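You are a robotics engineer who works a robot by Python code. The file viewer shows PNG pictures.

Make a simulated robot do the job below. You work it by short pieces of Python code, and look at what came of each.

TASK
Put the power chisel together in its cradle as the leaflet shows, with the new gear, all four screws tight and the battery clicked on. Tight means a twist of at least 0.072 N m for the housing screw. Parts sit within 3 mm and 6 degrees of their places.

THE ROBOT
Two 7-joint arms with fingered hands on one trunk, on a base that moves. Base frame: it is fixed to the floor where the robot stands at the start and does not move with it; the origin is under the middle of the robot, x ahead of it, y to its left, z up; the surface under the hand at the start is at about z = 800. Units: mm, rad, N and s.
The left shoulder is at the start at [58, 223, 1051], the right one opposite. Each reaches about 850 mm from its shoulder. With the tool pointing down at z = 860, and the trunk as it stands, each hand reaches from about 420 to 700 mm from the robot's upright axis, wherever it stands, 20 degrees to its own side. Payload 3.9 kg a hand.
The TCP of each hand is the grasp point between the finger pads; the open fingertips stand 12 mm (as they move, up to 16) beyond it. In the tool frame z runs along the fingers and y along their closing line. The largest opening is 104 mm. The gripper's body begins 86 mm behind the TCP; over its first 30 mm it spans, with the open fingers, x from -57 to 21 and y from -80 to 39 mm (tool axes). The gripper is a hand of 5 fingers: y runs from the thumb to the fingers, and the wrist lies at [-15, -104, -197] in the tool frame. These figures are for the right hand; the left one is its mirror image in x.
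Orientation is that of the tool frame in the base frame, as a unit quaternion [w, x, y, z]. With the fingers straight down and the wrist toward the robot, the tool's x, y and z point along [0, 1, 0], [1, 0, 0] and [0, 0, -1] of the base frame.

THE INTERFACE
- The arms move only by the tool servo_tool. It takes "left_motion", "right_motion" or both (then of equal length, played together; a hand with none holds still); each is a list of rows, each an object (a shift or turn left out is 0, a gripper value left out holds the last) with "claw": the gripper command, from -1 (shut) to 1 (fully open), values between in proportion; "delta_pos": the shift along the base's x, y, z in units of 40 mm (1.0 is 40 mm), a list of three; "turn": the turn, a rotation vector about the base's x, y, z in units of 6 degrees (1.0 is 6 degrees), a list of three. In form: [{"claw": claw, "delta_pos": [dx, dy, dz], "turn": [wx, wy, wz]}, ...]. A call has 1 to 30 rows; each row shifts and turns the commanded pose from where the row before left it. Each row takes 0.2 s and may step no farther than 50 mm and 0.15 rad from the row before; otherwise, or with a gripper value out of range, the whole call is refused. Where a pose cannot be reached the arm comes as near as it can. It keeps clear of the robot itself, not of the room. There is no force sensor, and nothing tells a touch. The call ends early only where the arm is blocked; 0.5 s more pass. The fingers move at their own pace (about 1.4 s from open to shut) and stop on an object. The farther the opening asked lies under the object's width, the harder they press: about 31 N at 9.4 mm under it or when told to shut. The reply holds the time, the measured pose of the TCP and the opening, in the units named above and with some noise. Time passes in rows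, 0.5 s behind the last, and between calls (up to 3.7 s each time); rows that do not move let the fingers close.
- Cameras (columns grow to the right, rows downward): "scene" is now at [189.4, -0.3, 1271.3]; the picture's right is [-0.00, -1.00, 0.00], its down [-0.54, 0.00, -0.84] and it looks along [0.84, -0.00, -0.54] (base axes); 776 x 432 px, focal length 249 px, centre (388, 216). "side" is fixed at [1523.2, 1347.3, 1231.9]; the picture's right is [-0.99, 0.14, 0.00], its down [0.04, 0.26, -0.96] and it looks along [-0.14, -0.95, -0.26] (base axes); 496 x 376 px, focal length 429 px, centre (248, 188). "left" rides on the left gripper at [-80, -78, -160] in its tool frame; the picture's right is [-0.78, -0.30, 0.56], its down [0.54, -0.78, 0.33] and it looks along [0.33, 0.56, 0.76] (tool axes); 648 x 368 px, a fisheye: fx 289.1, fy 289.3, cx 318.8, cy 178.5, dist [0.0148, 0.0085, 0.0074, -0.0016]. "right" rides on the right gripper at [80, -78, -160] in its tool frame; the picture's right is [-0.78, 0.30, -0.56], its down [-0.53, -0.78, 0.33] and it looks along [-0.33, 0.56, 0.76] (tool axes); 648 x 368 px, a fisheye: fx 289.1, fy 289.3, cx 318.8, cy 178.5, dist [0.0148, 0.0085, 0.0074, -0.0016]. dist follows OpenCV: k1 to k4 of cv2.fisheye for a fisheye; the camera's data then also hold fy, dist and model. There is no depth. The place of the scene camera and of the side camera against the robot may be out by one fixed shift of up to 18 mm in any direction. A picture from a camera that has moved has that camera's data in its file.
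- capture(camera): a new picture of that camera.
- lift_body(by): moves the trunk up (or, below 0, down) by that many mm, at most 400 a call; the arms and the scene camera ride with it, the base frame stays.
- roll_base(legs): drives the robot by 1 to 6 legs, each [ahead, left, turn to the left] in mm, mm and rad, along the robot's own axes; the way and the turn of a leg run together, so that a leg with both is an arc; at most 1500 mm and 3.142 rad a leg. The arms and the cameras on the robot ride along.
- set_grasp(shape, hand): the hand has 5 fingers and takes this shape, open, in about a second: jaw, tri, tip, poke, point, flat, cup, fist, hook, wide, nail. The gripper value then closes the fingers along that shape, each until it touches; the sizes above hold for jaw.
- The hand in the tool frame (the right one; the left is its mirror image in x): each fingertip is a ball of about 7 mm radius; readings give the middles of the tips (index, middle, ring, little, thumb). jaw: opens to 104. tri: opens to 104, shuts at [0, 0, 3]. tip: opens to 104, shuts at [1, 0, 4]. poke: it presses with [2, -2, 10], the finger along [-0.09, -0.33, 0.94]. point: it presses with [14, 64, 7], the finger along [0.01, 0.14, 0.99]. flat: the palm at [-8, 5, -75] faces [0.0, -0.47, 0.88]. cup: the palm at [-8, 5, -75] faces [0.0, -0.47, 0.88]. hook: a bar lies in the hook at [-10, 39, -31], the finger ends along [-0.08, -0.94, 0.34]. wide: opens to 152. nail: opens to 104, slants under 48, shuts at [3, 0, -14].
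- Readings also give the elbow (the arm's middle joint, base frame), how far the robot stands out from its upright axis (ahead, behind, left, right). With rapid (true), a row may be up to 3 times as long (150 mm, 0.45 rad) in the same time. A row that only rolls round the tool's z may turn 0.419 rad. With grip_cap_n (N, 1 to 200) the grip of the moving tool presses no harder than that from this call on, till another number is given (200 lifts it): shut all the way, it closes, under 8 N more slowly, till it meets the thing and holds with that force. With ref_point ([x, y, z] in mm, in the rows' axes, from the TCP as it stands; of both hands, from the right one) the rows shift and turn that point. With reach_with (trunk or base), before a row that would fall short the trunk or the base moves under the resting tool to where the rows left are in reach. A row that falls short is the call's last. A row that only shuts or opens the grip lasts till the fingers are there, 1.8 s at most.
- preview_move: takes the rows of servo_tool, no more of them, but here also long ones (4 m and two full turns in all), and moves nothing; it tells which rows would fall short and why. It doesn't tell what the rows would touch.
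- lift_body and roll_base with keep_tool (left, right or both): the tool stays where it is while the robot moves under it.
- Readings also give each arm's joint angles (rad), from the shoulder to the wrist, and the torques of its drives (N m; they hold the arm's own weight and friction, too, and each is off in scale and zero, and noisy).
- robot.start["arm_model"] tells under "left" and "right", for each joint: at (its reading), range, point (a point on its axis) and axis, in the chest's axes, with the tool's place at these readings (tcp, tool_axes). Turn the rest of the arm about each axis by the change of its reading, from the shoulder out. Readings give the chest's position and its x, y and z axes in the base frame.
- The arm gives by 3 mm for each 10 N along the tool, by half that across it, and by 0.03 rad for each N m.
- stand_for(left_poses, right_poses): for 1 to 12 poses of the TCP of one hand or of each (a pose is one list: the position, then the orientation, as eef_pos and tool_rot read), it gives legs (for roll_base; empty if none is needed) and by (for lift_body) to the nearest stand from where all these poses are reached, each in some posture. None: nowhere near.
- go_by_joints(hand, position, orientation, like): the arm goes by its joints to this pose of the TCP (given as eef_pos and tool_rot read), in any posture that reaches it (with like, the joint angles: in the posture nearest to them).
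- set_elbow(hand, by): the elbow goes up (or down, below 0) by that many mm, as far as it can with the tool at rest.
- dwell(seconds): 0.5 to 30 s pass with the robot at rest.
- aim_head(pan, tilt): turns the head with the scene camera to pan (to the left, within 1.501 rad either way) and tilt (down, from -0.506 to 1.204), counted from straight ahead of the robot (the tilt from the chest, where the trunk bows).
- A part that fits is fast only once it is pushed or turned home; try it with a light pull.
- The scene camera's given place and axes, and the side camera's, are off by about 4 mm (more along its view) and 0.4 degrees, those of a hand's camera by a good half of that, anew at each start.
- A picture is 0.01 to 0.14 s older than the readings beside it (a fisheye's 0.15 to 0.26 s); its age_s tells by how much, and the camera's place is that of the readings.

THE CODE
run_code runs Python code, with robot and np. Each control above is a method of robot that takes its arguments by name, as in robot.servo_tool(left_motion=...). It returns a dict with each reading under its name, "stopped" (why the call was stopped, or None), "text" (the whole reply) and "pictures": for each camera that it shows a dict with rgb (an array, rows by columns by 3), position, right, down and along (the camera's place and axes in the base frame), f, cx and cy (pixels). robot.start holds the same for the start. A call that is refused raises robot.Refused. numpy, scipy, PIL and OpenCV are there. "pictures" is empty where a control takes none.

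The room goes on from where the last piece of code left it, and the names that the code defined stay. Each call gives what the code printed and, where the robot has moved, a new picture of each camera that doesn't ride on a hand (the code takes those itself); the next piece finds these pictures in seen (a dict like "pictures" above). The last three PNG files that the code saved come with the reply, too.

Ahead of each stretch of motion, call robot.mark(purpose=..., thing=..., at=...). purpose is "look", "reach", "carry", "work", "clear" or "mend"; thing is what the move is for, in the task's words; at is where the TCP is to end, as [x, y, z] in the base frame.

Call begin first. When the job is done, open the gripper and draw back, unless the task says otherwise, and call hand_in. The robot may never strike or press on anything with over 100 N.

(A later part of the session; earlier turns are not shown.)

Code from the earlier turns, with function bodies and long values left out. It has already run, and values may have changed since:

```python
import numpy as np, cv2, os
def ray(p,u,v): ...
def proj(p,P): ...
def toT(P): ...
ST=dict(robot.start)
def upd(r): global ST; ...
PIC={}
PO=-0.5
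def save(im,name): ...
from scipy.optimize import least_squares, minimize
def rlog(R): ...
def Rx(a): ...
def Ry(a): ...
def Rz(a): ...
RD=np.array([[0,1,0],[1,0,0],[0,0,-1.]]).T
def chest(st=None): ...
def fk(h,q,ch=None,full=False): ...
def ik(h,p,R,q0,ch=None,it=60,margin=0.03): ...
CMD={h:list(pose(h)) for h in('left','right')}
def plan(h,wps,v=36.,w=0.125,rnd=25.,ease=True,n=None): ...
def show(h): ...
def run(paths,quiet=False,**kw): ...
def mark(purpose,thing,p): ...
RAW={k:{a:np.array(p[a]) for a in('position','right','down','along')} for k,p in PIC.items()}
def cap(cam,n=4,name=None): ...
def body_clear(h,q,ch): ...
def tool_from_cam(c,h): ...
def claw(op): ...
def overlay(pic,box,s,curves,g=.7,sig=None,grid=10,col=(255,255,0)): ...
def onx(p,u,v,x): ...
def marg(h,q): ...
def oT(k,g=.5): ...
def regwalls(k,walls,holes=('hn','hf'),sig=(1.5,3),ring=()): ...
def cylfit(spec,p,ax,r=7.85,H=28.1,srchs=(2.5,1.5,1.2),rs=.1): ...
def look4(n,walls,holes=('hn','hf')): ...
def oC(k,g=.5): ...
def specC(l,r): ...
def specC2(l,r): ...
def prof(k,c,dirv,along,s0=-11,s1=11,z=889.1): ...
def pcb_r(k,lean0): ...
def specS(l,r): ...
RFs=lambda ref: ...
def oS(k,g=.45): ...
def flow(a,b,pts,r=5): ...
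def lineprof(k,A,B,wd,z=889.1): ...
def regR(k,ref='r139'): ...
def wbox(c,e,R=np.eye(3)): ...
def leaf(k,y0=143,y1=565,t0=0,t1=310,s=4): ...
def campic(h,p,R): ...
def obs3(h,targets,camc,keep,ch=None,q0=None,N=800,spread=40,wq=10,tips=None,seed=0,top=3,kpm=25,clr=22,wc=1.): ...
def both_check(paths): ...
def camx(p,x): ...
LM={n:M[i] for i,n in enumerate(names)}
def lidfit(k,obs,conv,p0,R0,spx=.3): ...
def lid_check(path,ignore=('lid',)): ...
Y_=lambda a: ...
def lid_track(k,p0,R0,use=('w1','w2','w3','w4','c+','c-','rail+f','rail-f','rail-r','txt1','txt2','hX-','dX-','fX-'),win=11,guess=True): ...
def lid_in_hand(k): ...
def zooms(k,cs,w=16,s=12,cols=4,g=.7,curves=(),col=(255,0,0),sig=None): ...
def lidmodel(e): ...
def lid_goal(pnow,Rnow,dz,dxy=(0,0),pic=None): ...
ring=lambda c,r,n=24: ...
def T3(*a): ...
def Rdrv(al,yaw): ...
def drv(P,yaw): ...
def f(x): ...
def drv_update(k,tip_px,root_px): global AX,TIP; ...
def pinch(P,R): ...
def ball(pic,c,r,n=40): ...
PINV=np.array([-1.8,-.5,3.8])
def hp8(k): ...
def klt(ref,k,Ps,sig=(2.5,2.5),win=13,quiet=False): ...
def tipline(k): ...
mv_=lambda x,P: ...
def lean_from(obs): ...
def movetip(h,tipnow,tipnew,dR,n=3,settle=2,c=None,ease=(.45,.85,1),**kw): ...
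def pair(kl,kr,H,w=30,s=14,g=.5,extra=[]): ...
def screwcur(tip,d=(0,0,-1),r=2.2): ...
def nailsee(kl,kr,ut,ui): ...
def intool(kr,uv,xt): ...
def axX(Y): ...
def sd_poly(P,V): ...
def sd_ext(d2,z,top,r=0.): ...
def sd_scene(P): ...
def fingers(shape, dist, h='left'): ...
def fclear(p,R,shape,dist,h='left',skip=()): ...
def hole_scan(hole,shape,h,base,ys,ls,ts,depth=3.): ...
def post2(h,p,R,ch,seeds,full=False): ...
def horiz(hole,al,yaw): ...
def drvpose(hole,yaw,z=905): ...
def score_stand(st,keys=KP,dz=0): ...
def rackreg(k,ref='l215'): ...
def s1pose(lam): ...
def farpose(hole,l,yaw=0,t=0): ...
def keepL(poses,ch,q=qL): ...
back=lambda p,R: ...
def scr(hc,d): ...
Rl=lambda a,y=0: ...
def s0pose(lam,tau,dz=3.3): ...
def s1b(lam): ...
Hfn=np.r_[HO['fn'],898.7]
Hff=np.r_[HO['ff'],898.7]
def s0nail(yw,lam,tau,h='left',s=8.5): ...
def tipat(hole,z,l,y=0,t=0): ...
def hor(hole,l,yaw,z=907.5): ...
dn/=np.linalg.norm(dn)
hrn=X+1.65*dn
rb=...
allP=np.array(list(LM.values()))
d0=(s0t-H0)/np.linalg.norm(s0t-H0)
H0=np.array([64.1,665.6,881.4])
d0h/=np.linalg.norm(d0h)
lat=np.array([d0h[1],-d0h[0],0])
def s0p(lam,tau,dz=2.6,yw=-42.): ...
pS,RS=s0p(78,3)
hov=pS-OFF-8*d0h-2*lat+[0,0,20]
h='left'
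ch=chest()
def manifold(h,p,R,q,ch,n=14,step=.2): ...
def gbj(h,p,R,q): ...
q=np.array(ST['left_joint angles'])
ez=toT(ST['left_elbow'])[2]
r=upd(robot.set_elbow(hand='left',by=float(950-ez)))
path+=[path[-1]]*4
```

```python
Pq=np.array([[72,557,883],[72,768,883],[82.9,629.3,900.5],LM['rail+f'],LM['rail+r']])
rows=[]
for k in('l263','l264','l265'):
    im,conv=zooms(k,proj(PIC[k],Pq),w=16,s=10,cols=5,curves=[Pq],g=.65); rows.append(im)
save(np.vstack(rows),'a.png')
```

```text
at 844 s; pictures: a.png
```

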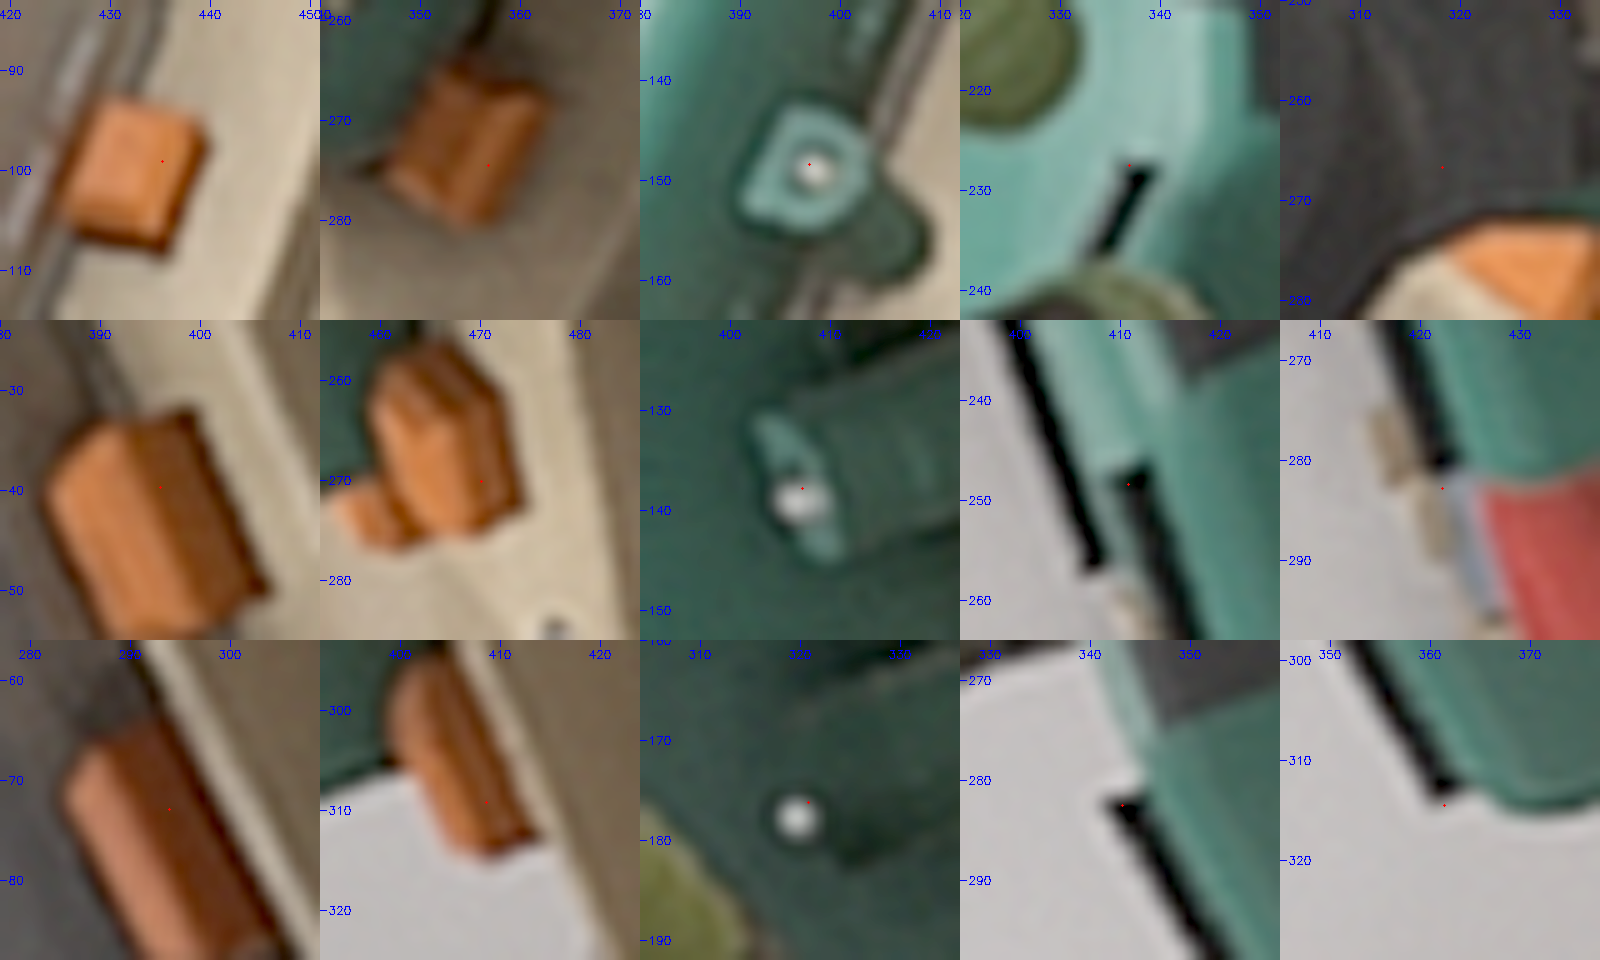

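```python
im=np.hstack([zooms(k,[proj(PIC[k],P[None])[0]],w=14,s=14,cols=1,curves=cv,g=.7)[0] for k,P,cv in(('l264',H0,scr(H0,d0)),('l265',H0,scr(H0,d0)),('l264',hrn,scr(hrn,dn)),('l265',hrn,scr(hrn,dn)))])
im2=overlay(PIC['l265'],(220,0,340,100),12,[],g=.55)
save(im,'a.png'); save(im2,'b.png'); save(overlay(PIC['l264'],(340,0,460,130),9,[],g=.55),'c.png')
```

```text
at 844 s; pictures: a.png, b.png, c.png
```

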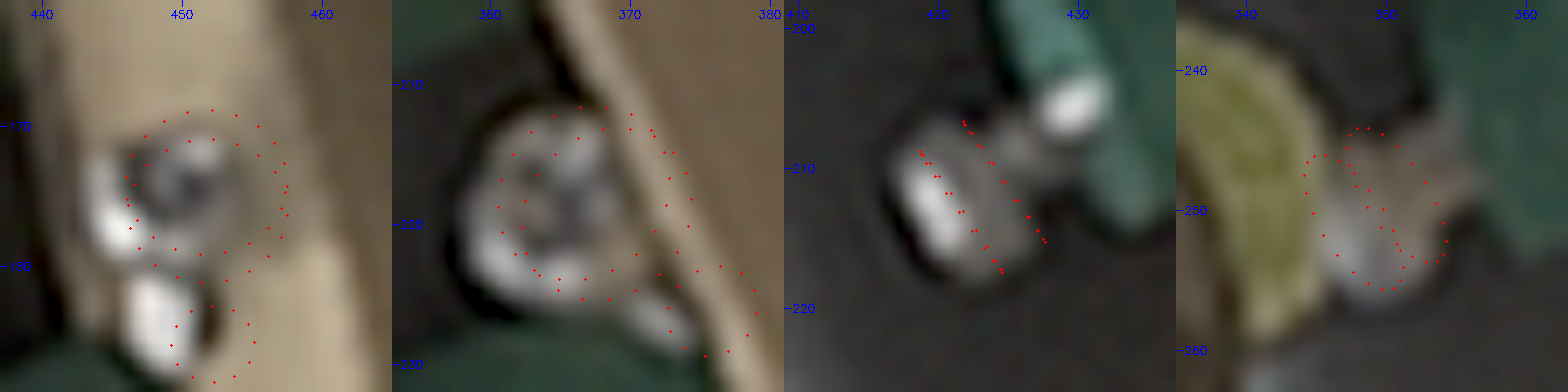

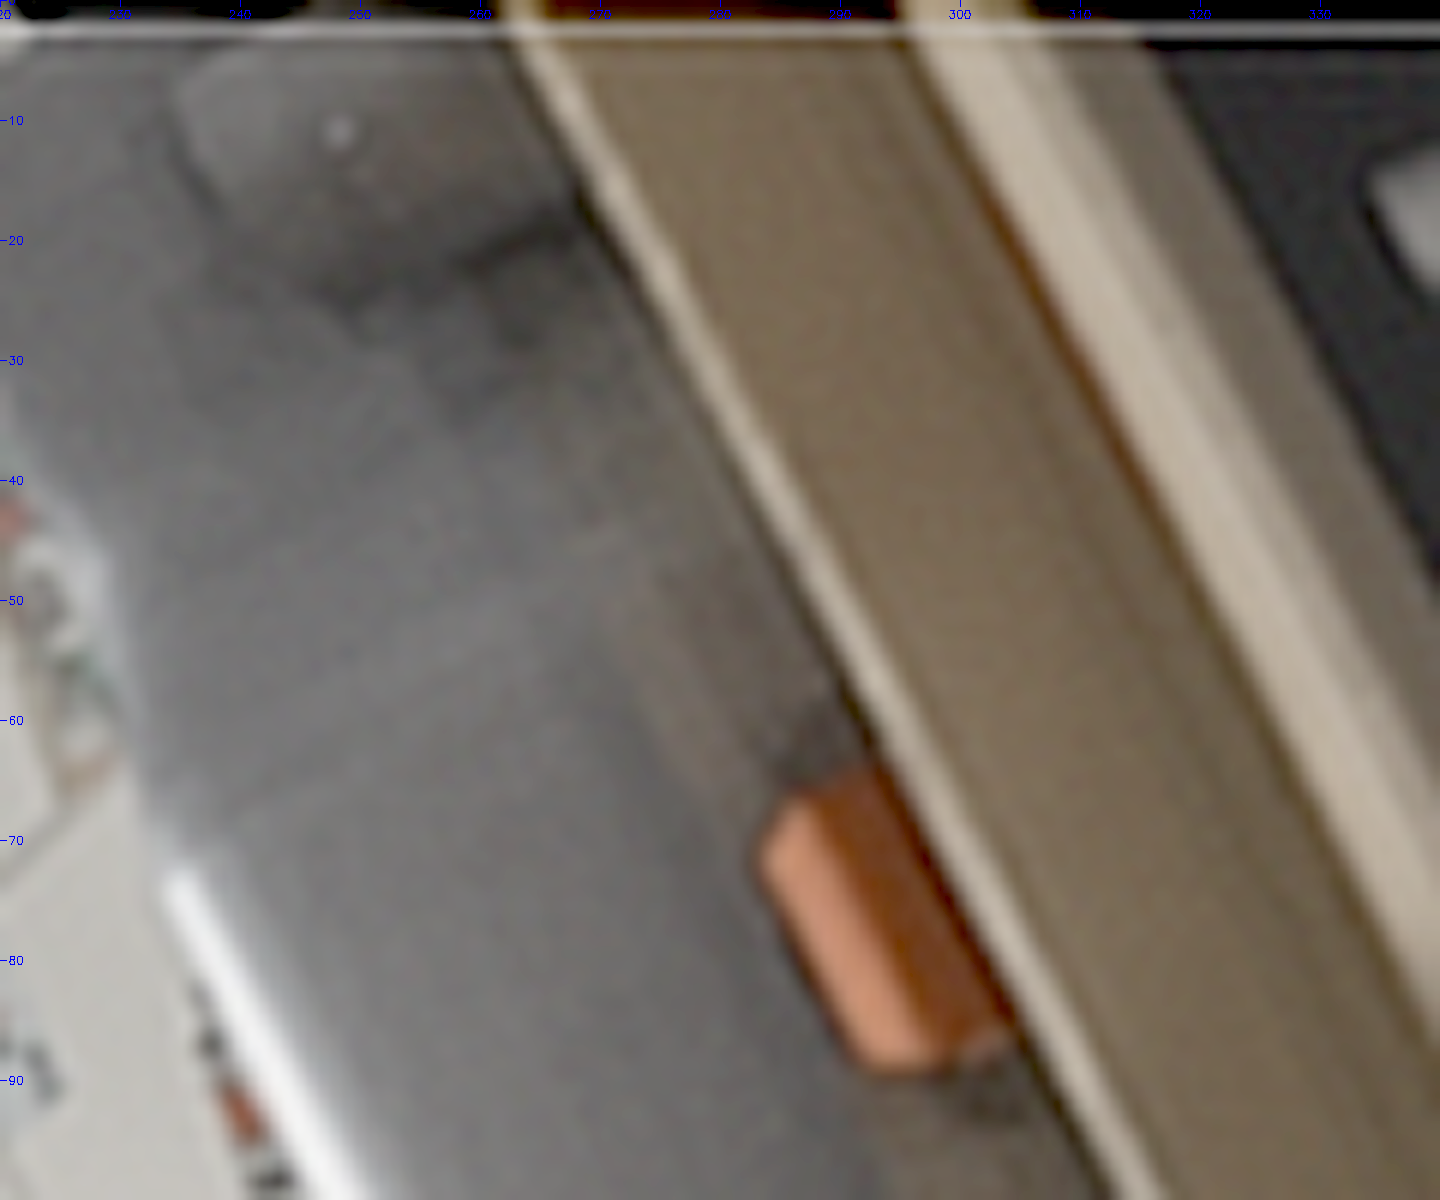

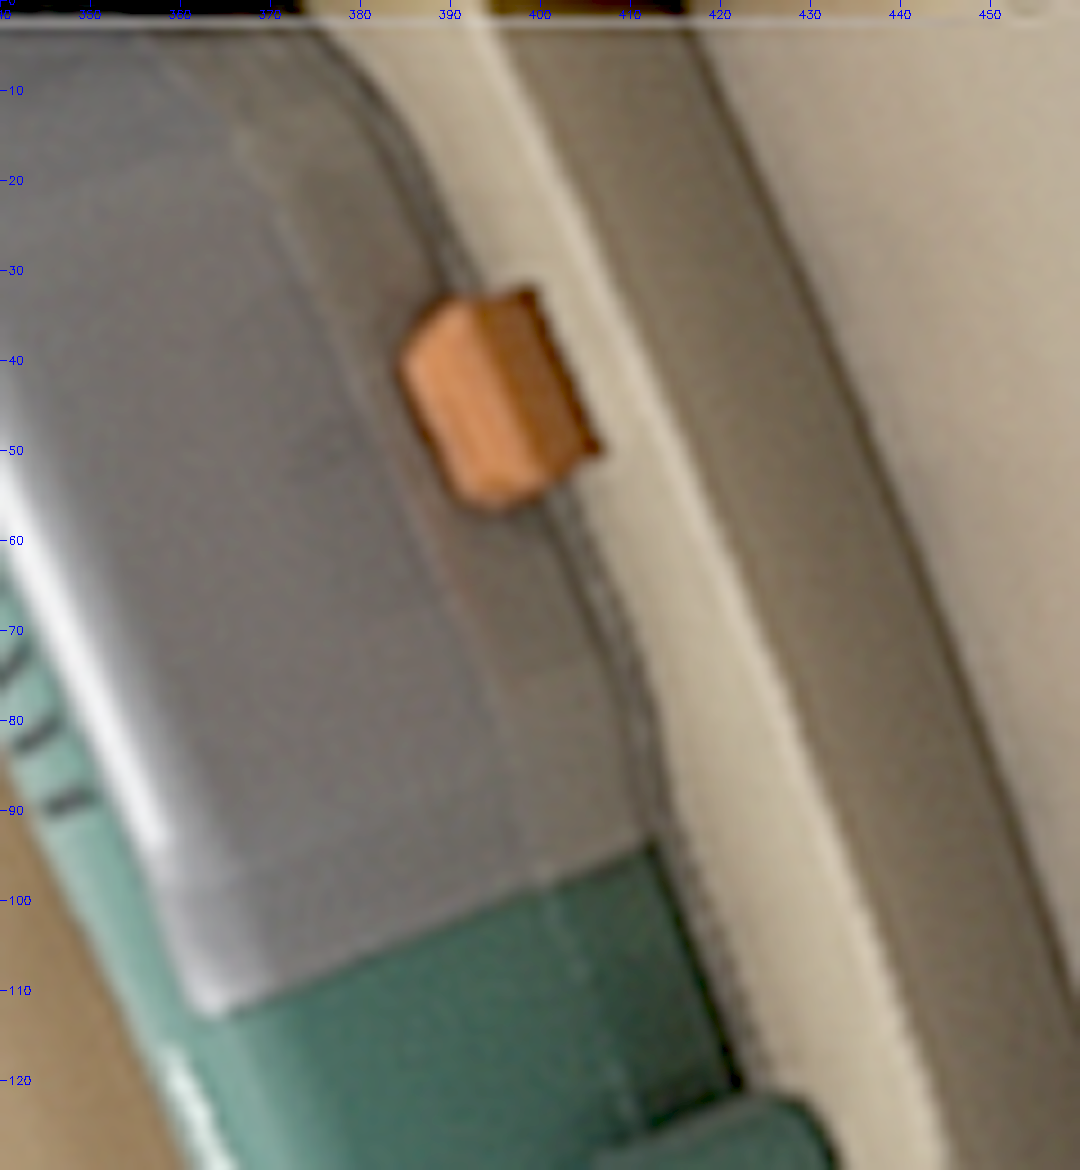

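```python
obsB={'s0':{'l263':(404.5,190.6),'r263':(154.8,293.2),'l246':(428.6,185.6),'l264':(448.6,175.2),'l265':(365.0,218.9)},
'rn':{'l264':(421.6,212.5),'l265':(348.9,250.6),'r221':(71.3,106.8),'l246':(424.8,210.8)},
'dw':{'l263':(397.5,149.0),'l264':(406.8,139.0),'l265':(319.6,177.7),'r263':(171.7,302.5)},
'c1':{'l263':(440,97),'l264':(399.2,32)},'c2':{'l263':(435.5,108.8),'l264':(407,50.5)},
'c3':{'l263':(437.6,95.0),'l264':(392,33.5),'l265':(287.3,66.2)},
'rf':{'l264':(410.3,247.7),'l265':(342.6,282.0)},'rr':{'l264':(421.8,281.6),'l265':(360.9,313.7)}}
P0={'s0':([63.8,665.7,882.3],2),'rn':(hrn,1),'dw':([82.9,629.3,901],1),'c1':([70,549,877],9),'c2':([70,565,877],9),'c3':([70,549,883],9),'rf':(np.array(LM['rail+f'])+[-.5,0,0],.5),'rr':(np.array(LM['rail+r'])+[-.5,0,0],.5)}
names=list(obsB); cams=['l264','l265']
def resB(x):
    C={k:camx(PIC[k],x[6*i:6*i+6]) for i,k in enumerate(cams)}; X=x[12:].reshape(-1,3); r=[x[:12]/2.5,(x[3:6]-x[9:12])/1.5]
    for n,X_ in zip(names,X):
        r.append((X_-P0[n][0])/P0[n][1])
        for k,uv in obsB[n].items(): r.append((proj(C.get(k,PIC[k]),X_)-uv)/.45)
    return np.concatenate(r)
o=least_squares(resB,np.r_[np.zeros(12),np.concatenate([P0[n][0] for n in names])],loss='soft_l1')
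print(o.x[:12].round(1),np.sqrt(np.diag(np.linalg.inv(o.jac.T@o.jac)))[:15].round(2)); XB=dict(zip(names,o.x[12:].reshape(-1,3))); print(XB)
for i,k in enumerate(cams): q_=camx(PIC[k],o.x[6*i:6*i+6]); PIC[k].update({a_:q_[a_] for a_ in('position','right','down','along')}); RAW.pop(k,None)
pt,Rt=tool_from_cam(PIC['l265'],'left'); print(pt-CMD['left'][0],np.degrees(rlog(Rt@CMD['left'][1].T)),pt+Rt@PINV)
```

```text
[-2.6 -0.8 -0.1 -0.1  0.1  0.7 -1.  -0.3 -0.9  0.6 -0.   0.8] [1.  0.6 0.5 1.8 1.9 1.9 0.9 0.6 0.6 1.9 1.9 1.9 0.3 0.3 0.4]
{'s0': array([ 64.1, 665.5, 882.4]), 'rn': array([ 85.2, 695.7, 907.9]), 'dw': array([ 82. , 629.7, 900.7]), 'c1': array([ 69.6, 551.6, 878.1]), 'c2': array([ 69.8, 566.4, 878.2]), 'c3': array([ 70.4, 551. , 883.6]), 'rf': array([ 90.4, 727.5, 927.6]), 'rr': array([ 89.8, 770.9, 927.9])}
[-0.4 -1.5  0.8] [-0.1  0.2 -0. ] [ 55.7 659.4 907.3]
at 844 s; pictures: none, as the robot has not moved
```

```python
H0=np.array([64.1,665.5,882.4])
pin=H0+.4*d0h-.6*lat; pin[2]=888.0
p0=CMD[h][0].copy(); tg=p0+(pin-(pt+Rt@PINV))
run({h:[(p0+(tg-p0)*[a,a,b],RS,claw(13)) for a,b in((.3,.15),(.7,.4),(.95,.65),(1,.88),(1,1),(1,1),(1,1),(1,1))]})
cap('left',4,'l266')
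LF=np.array([XB['dw'],XB['c3'],XB['rr'],XB['rf'],[70,566,884],[72,777,884],[88,604,922]])
save(overlay(PIC['l266'],(290,160,400,330),7,[LF]+scr(H0,d0)+tipline('l266'),g=.6,col=(255,0,0)),'a.png')
p=PIC['l266']; pt,Rt=tool_from_cam(p,'left'); print(pt-CMD['left'][0],pt+Rt@PINV,ST['left_fingertips'])
```

```text
left at [ 60.7 665.8 889.2] rot [ 72.8 -30.7 -33.3] err [-1.6  0.8 -0.5] [-0.23, 0.27, -0.05] open 10.7 q [ 16.  26. -62. 113. -56. -85.   2.] elbow [-241.  883.  925.] t 847.9
[ 0.  -0.  -0.1] [ 64.3 667.6 887.1] [[-0.9, 12.7, 3.6], [7.5, -4.2, -47.3], [24.2, -7.3, -56.1], [35.8, -7.4, -62.0], [0.9, -14.6, 3.2]]
at 850 s; pictures: scene, side, a.png
```

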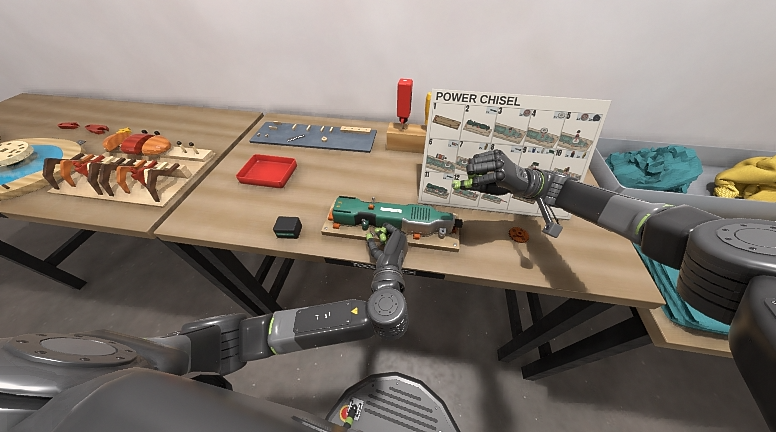

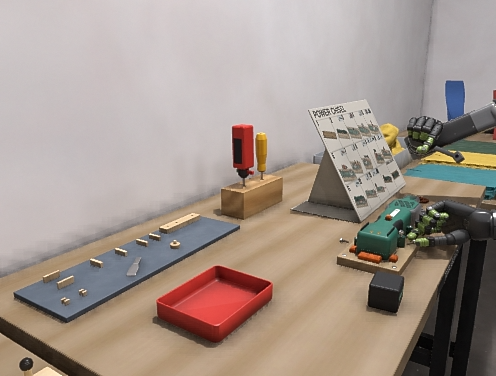

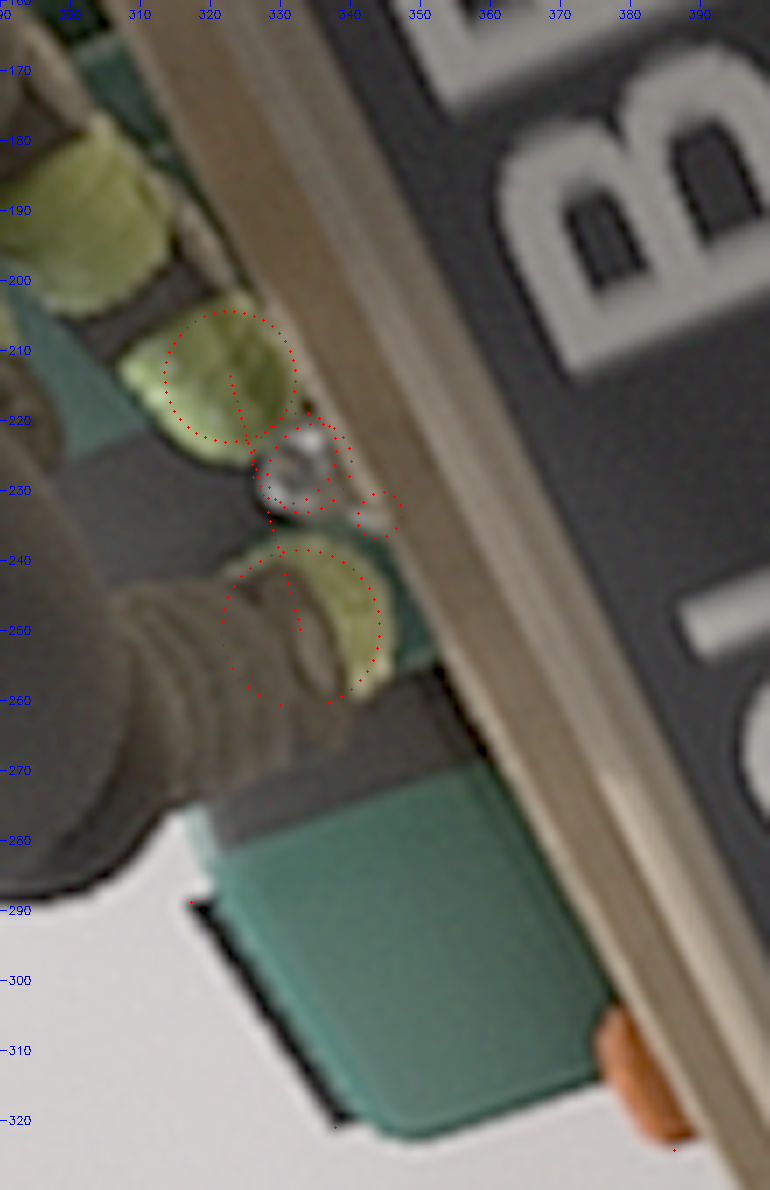

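```python
g=hp8('l265'); m=np.zeros(g.shape,np.uint8); cv2.fillPoly(m,[np.array([[345,20],[385,10],[470,150],[485,310],[450,310],[400,170]])],255)
cs=cv2.goodFeaturesToTrack(g,25,.05,10,mask=m)[:,0]-PO
TB=np.array([onx(PIC['l265'],u,v,0.) for u,v in cs])
extra=[onx(PIC['l265'],*uv,X_) for uv,X_ in(((342.6,282),90.4),((360.9,313.7),89.8),((408,314),72),((400,300),76),((347,274),86),((290,88),74),((285,70),74))]
LF=np.vstack([TB,extra])
klt('l265','l266',LF)
p=PIC['l266']; pt,Rt=tool_from_cam(p,'left'); pi=pt+Rt@PINV; print(pt-CMD['left'][0],pi,'axial',(pi-H0)@d0h,'lat',(pi-H0)@lat)
save(np.hstack([overlay(p,(304,200,352,264),14,cv,g=.6,col=(255,0,0)) for cv in (scr(H0,d0)+[pi[None]],[])]),'a.png')
```

```text
klt l266 29 of 32 med 0.14 [-0.4 -0.2 -1.5 -0.7 -5.2 -1.9] sd [0.1 0.1 0.1]
[-0.5 -0.5 -0.8] [ 63.8 667.2 886.4] axial 1.1073796229813795 lat -1.274855071097909
at 850 s; pictures: a.png
```

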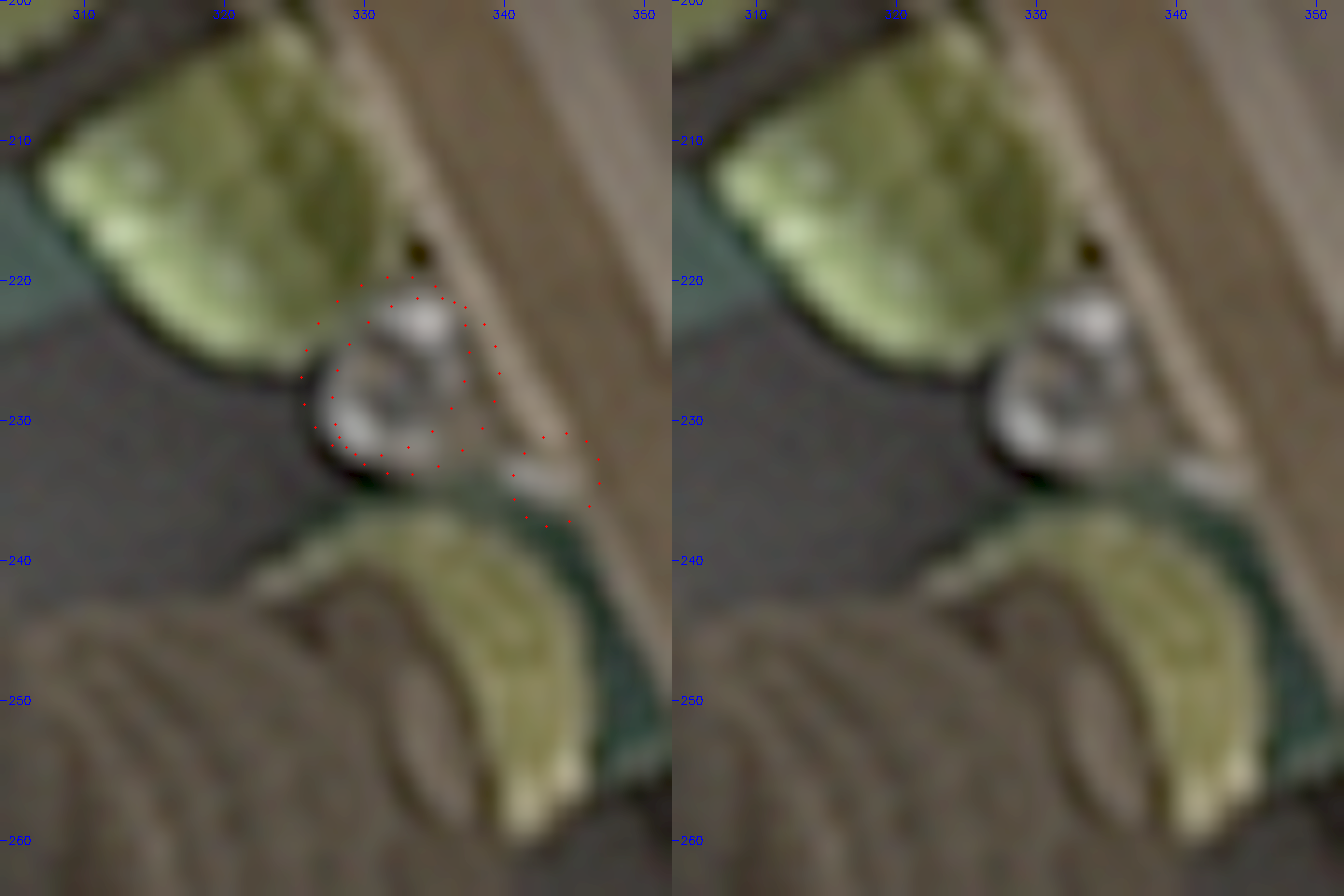

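```python
p0=CMD[h][0]-.7*d0h+.9*lat+[0,0,-1.1]
run({h:[(p0,RS,claw(13))]*3})
cap('left',1,'l267'); klt('l266','l267',LF)
pt,Rt=tool_from_cam(PIC['l267'],'left'); pi=pt+Rt@PINV; print(pi,'axial',(pi-H0)@d0h,'lat',(pi-H0)@lat,ST['left_fingertips'])
save(np.hstack([overlay(PIC['l267'],(304,200,352,264),14,cv,g=.6,col=(255,0,0)) for cv in (scr(H0,d0)+[pi[None]],[])]),'a.png')
```

```text
left at [ 62.1 664.4 888.3] rot [ 72.8 -30.7 -33.3] err [-0.5  0.6 -0.3] [-0.23, 0.27, -0.05] open 10.7 q [ 16.  25. -62. 113. -56. -85.   3.] elbow [-240.  884.  924.] t 853.0
klt l267 32 of 32 med 0.03 [-1.3 -0.  -1.1 -1.7 -6.3 -0.8] sd [0.1 0.1 0.1]
[ 63.9 665.9 885.2] axial 0.16384306624873432 lat -0.3731353269180386 [[-0.9, 12.7, 3.6], [7.5, -4.2, -47.3], [24.2, -7.3, -56.1], [35.8, -7.4, -62.0], [0.9, -14.6, 3.2]]
at 854 s; pictures: scene, side, a.png
```

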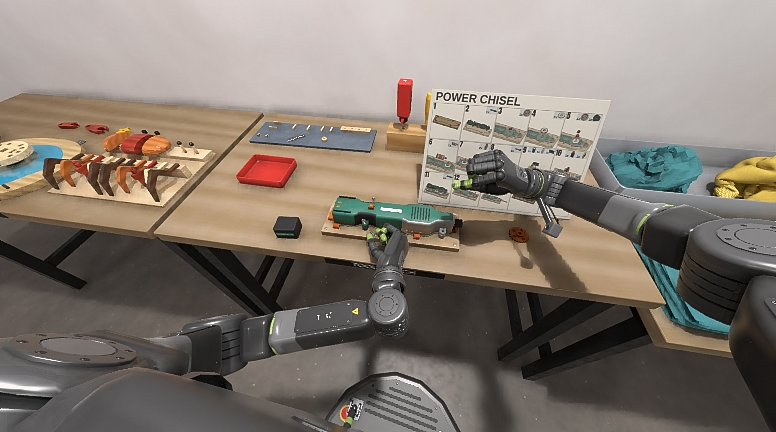

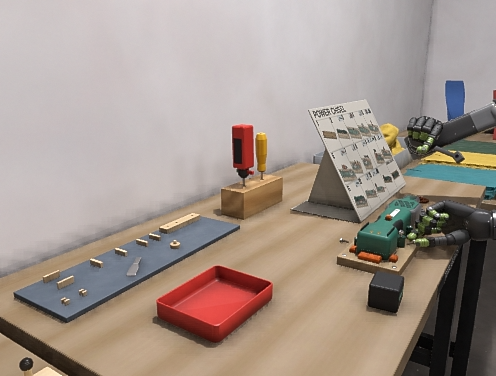

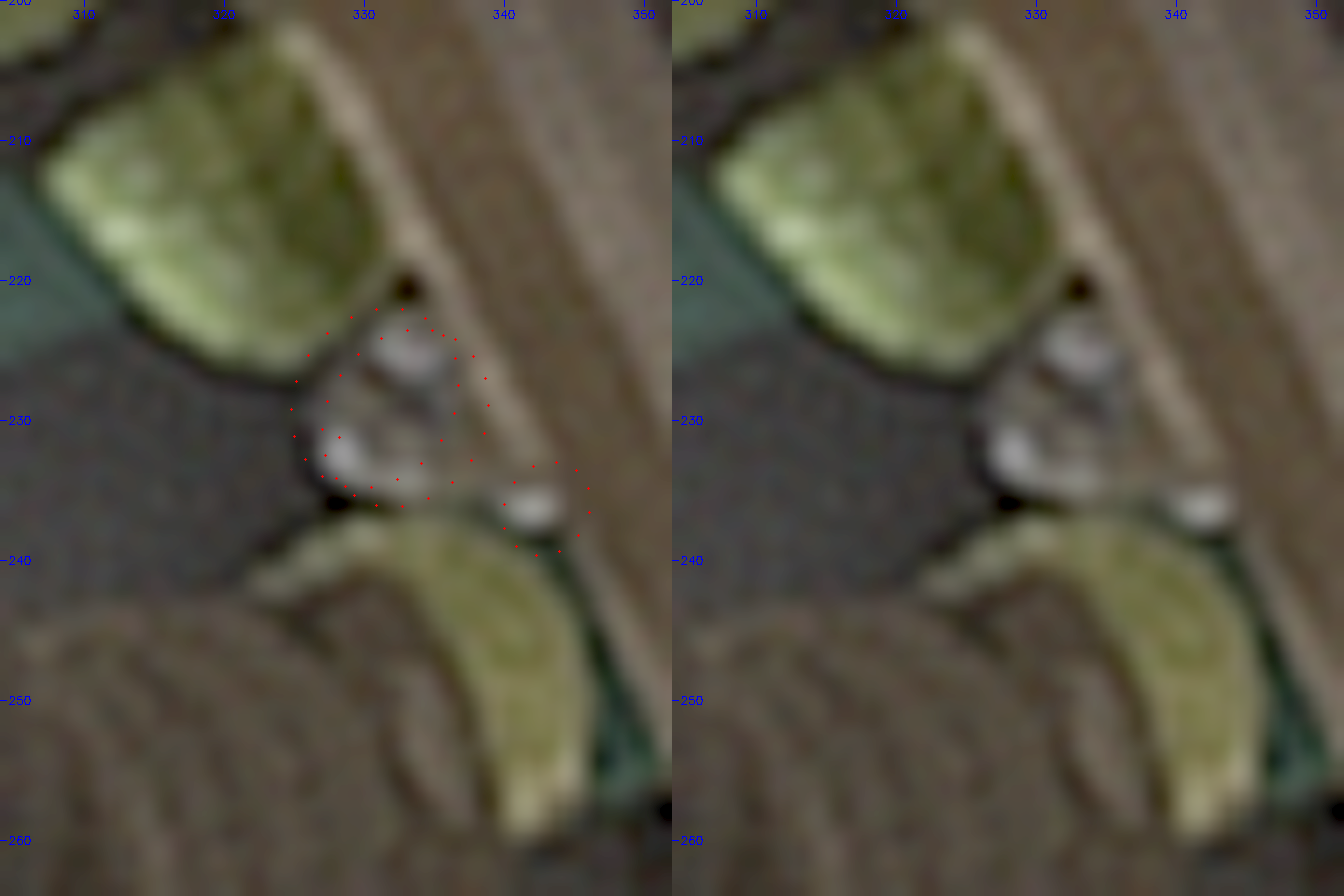

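```python
p0=CMD[h][0]+.1*d0h+[0,0,-.7]
run({h:[(p0,RS,claw(13))]*2+[(p0,RS,-1)]*10},grip_cap_n=1.5)
print(ST['left_fingertips'])
cap('left',1,'l268')
mark('carry','screw',p0+[0,0,4])
run({h:[(p0+[0,0,z],RS,-1) for z in(1,2.2,3.5,4.5,4.5)]})
print(ST['left_fingertips'])
cap('left',1,'l269')
for k in('l268','l269'):
    klt('l267',k,LF); pt,Rt=tool_from_cam(PIC[k],'left'); pi=pt+Rt@PINV; print(pi,'axial',(pi-H0)@d0h,'lat',(pi-H0)@lat)
save(np.hstack([overlay(PIC[k],(304,200,352,264),14,[],g=.6) for k in('l268','l269')]),'a.png')
```

```text
left at [ 62.5 664.1 886.7] rot [ 72.8 -30.7 -33.3] err [-0.1  0.2 -1.2] [-0.23, 0.27, -0.05] open 6.2 q [ 16.  25. -62. 113. -56. -85.   3.] elbow [-239.  883.  925.] t 858.8
[[-1.4, 10.2, 3.6], [8.0, -2.2, -50.6], [24.1, -6.7, -57.3], [36.7, -7.1, -64.4], [0.4, -10.3, 3.4]]
left at [ 63.4 664.7 891.9] rot [ 72.8 -30.7 -33.3] err [ 0.8  0.8 -0.5] [-0.23, 0.27, -0.05] open 6.0 q [ 16.  25. -62. 114. -56. -85.   2.] elbow [-239.  883.  925.] t 860.7
[[-1.4, 10.2, 3.6], [8.0, -2.2, -50.6], [24.1, -6.7, -57.3], [36.7, -7.1, -64.4], [0.4, -10.3, 3.4]]
klt l268 31 of 32 med 0.03 [-2.1 -0.9 -1.2 -1.7 -5.7 -0.4] sd [0.1 0.1 0.1]
[ 64.7 665.9 884.4] axial 0.6511296423712262 lat 0.23427368932536957
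klt l269 31 of 32 med 0.03 [-0.9  0.5 -0.6 -0.3 -6.  -1.4] sd [0.1 0.1 0.1]
[ 64.5 665.8 889.2] axial 0.5277261781970818 lat 0.1406219180784077
at 862 s; pictures: scene, side, a.png
```

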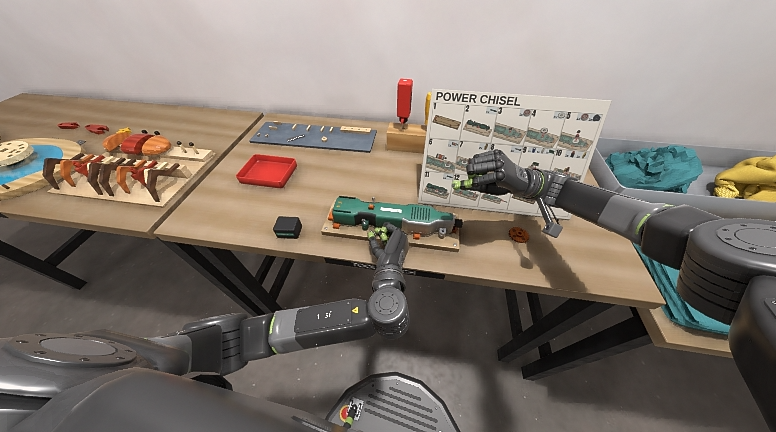

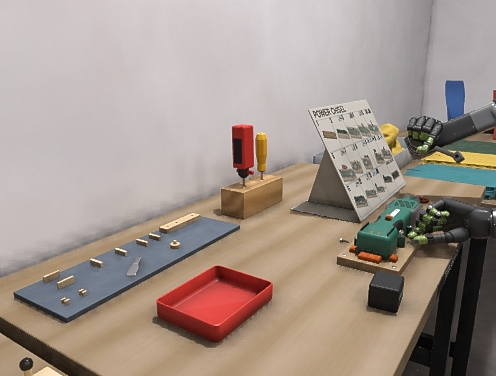

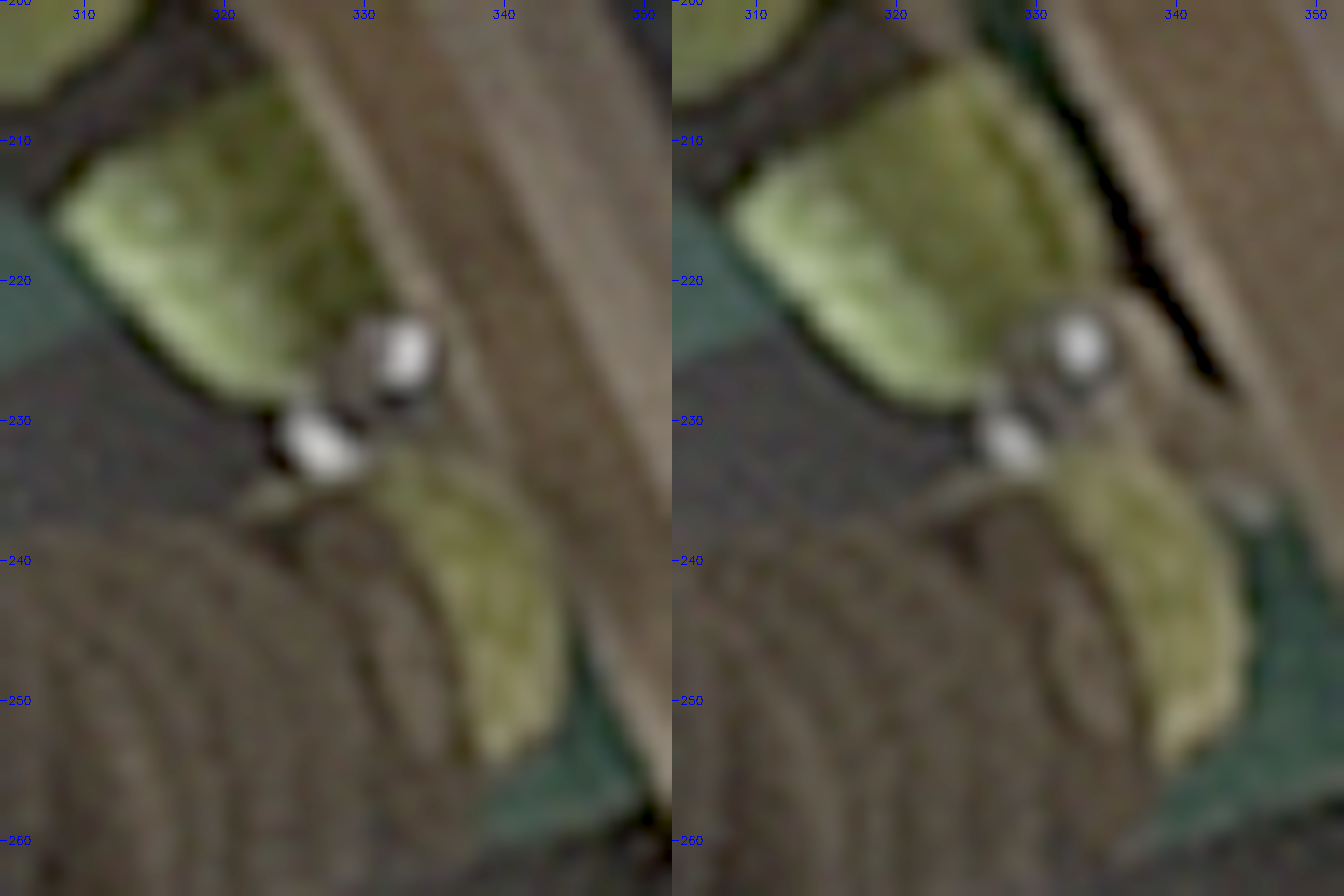

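```python
cap('left',2,'l270')
run({h:[(p0+[0,0,z],RS,-1) for z in(6,7.5,7.5)]})
print(ST['left_fingertips'])
cap('left',2,'l271')
save(np.hstack([overlay(PIC[k],(316,212,356,252),13,[],g=.55) for k in('l269','l270','l271')]),'a.png')
```

```text
left at [ 63.  664.1 894.6] rot [ 72.8 -30.7 -33.3] err [ 0.4  0.2 -0.8] [-0.23, 0.27, -0.05] open 6.0 q [ 16.  25. -62. 114. -56. -85.   1.] elbow [-239.  883.  925.] t 865.7
[[-1.4, 10.2, 3.6], [8.0, -2.2, -50.6], [24.1, -6.7, -57.3], [36.7, -7.1, -64.4], [0.4, -10.3, 3.4]]
at 867 s; pictures: scene, side, a.png
```

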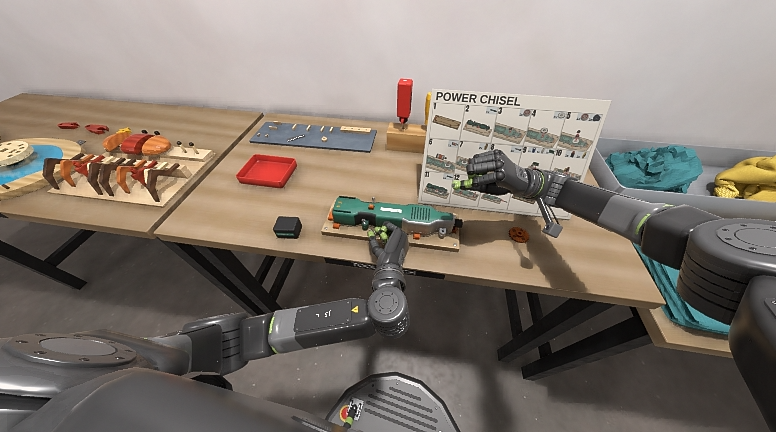

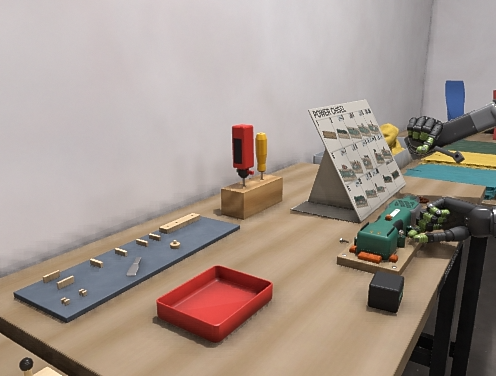

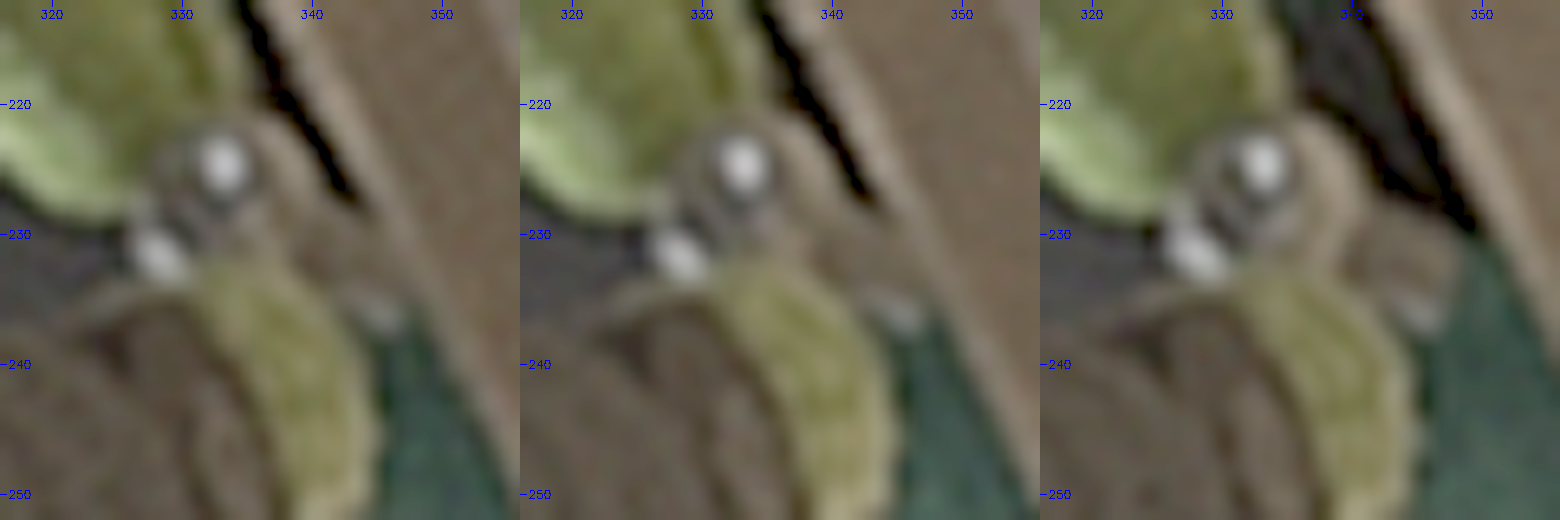

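```python
p=PIC['l271']; klt('l269','l271',LF); pt,Rt=tool_from_cam(p,'left')
def intool(p,uv,z):
    pt,Rt=tool_from_cam(p,'left'); o=Rt.T@(p['position']-pt); d=Rt.T@ray(p,*uv); return o+d*(z-o[2])/d[2]
for z in(2,3,4): 
    a=intool(p,(333.3,227.6),z); b=intool(p,(345.7,232.8),z+17.7); print(a,b,np.degrees(np.arctan2((b-a)[:2],17.7)))
HC=intool(p,(333.3,227.6),3.0); TPT=intool(p,(345.7,232.8),20.7)
Rf=Rz(-8)@Ry(2)@Rdrv(0,0)
OFFf=np.array([1,-1.5,-1.5])
pf=Hff+[0,0,9]-Rf@TPT-OFFf; print(pf,fclear(pf+OFFf-[0,0,14],Rf,'tip',24))
r=rb[1]
pR=plan('right',[(r['p'],r['R'],None)],v=30,w=.08)
c0=CMD[h][0]
wps=[(c0+[-3,-3,30],RS,-1,14),(np.array([75,630,975.]),Rz(-62)@Rx(38)@RD,None),(np.array([135,540,975.]),Rz(-90)@Rx(2)@RD,None),(pf+[3,5,24],Rf,None,22),(pf,Rf,None,12)]
pL=plan(h,wps,v=36,w=.125); pL+=[pL[-1]]*4
P=both_check({'left':pL,'right':pR}); print(len(pL))
q=np.array(ST['left_joint angles'])
for p_,R_,c_ in pL[::2]:
    q,e1,e2=ik('left',p_,R_,q); print(p_.round(),np.degrees(q).round(),round(marg('left',q)),round(body_clear('left',q,chest())),fclear(p_,R_,'tip',21),(p_+R_@TPT).round())
```

```text
klt l271 32 of 32 med 0.04 [ 0.2 -0.5 -1.3 -0.4 -3.8 -1. ] sd [0.1 0.1 0.1]
[-7.1 -0.9  2. ] [-6.7 -1.  19.7] [ 1.2 -0.2]
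[-6.6 -0.5  3. ] [-6.3 -0.6 20.7] [ 1.1 -0.3]
[-6.1  0.   4. ] [-5.9 -0.1 21.7] [ 0.9 -0.5]
[150.2 496.8 929.7] {'lid': (5.4, 'thumb0.6'), 'lug': (6.0, 'thumb0.0')}
gap [131, 136, 142, 150, 159, 168, 176, 182, 186, 179, 162, 144, 125, 107, 89, 70, 49, 30, 25, 28, 29, 29, 29, 29, 29]
left 25 rows; ik err 0.0 q [ 58.   6. -33.  60.  65. -91. -57.] {'leaf': (57.0, 15, 20), 'cradle': (-1.0, 0, 0), 'works': (-8.0, 0, 20), 'btn': (31.0, 0, 0), 'table': (31.0, 0, 0)}
right 25 rows; ik err 0.0 q [  77.   20. -108.   38. -146.  -72. -154.] {'leaf': (36.0, 16, 9)}
25
[ 62. 663. 900.] [ 16.  25. -62. 114. -56. -85.   1.] 30 59 {'lid': (9.4, 'index0.0'), 'lug': (4.1, 'index1.4')} [ 75. 678. 890.]
[ 60. 660. 924.] [ 17.  25. -61. 119. -53. -87.  -4.] 25 61 {'lid': (11.2, 'index0.0')} [ 73. 674. 913.]
[ 64. 651. 941.] [ 19.  26. -54. 127. -35. -86. -10.] 17 75 {} [ 76. 662. 927.]
[ 69. 642. 956.] [ 23.  27. -46. 131. -12. -87. -14.] 13 100 {} [ 79. 650. 939.]
[ 74. 632. 971.] [ 27.  28. -36. 131.  11. -88. -18.] 13 133 {} [ 82. 636. 951.]
[ 89. 608. 975.] [ 34.  26. -32. 122.  31. -89. -23.] 22 166 {} [ 93. 611. 954.]
[108. 580. 975.] [ 42.  22. -30. 108.  47. -90. -30.] 25 173 {} [108. 582. 953.]
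[127. 553. 975.] [ 49.  17. -30.  91.  60. -92. -39.] 23 178 {} [123. 553. 954.]
[144. 521. 965.] [ 56.  11. -32.  72.  66. -93. -49.] 22 181 {} [138. 522. 944.]
[152. 500. 944.] [ 59.   6. -34.  60.  67. -92. -56.] 23 180 {} [145. 501. 923.]
[150. 497. 930.] [ 58.   6. -34.  60.  66. -90. -57.] 25 177 {'lid': (5.8, 'thumb0.0')} [143. 498. 909.]
[150. 497. 930.] [ 58.   6. -34.  60.  66. -90. -57.] 25 177 {'lid': (5.8, 'thumb0.0')} [143. 498. 909.]
[150. 497. 930.] [ 58.   6. -34.  60.  66. -90. -57.] 25 177 {'lid': (5.8, 'thumb0.0')} [143. 498. 909.]
at 867 s; pictures: none, as the robot has not moved
```

```python
mark('carry','screw',pf)
run({'left':pL,'right':pR})
cap('left',1,'l272'); cap('right',1,'r272')
print(ST['left_fingertips'])
save(overlay(PIC['l272'],(280,150,460,368),5,[allP],g=.6,col=(255,0,0)),'a.png')
save(overlay(PIC['r272'],(10,70,150,220),7,[allP,ring(Hff,2.65,16),ring(Hfn,2.65,16)],g=.6,col=(255,0,0)),'b.png')
```

```text
left at [148.5 498.7 928. ] rot [ -1.3   1.9 -98. ] err [-1.8  1.9 -1.7] [0.2, -0.04, -0.06] open 0.0 q [ 58.   8. -36.  62.  68. -90. -56.] elbow [ -59.  764. 1049.] t 873.6
right at [ 230.4  434.4 1025.1] rot [ 12.7 -76.5  74.4] err [0.5 0.4 0. ] [-0.08, -0.14, -0.01] open 0.3 q [  79.   21. -111.   41. -143.  -71. -155.] elbow [-120.  187. 1140.] t 873.6
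[[-1.7, 4.7, 3.3], [9.3, -3.2, -50.1], [24.9, -6.7, -58.2], [36.7, -7.1, -64.4], [0.1, -6.4, 2.7]]
at 875 s; pictures: scene, side, a.png, b.png
```

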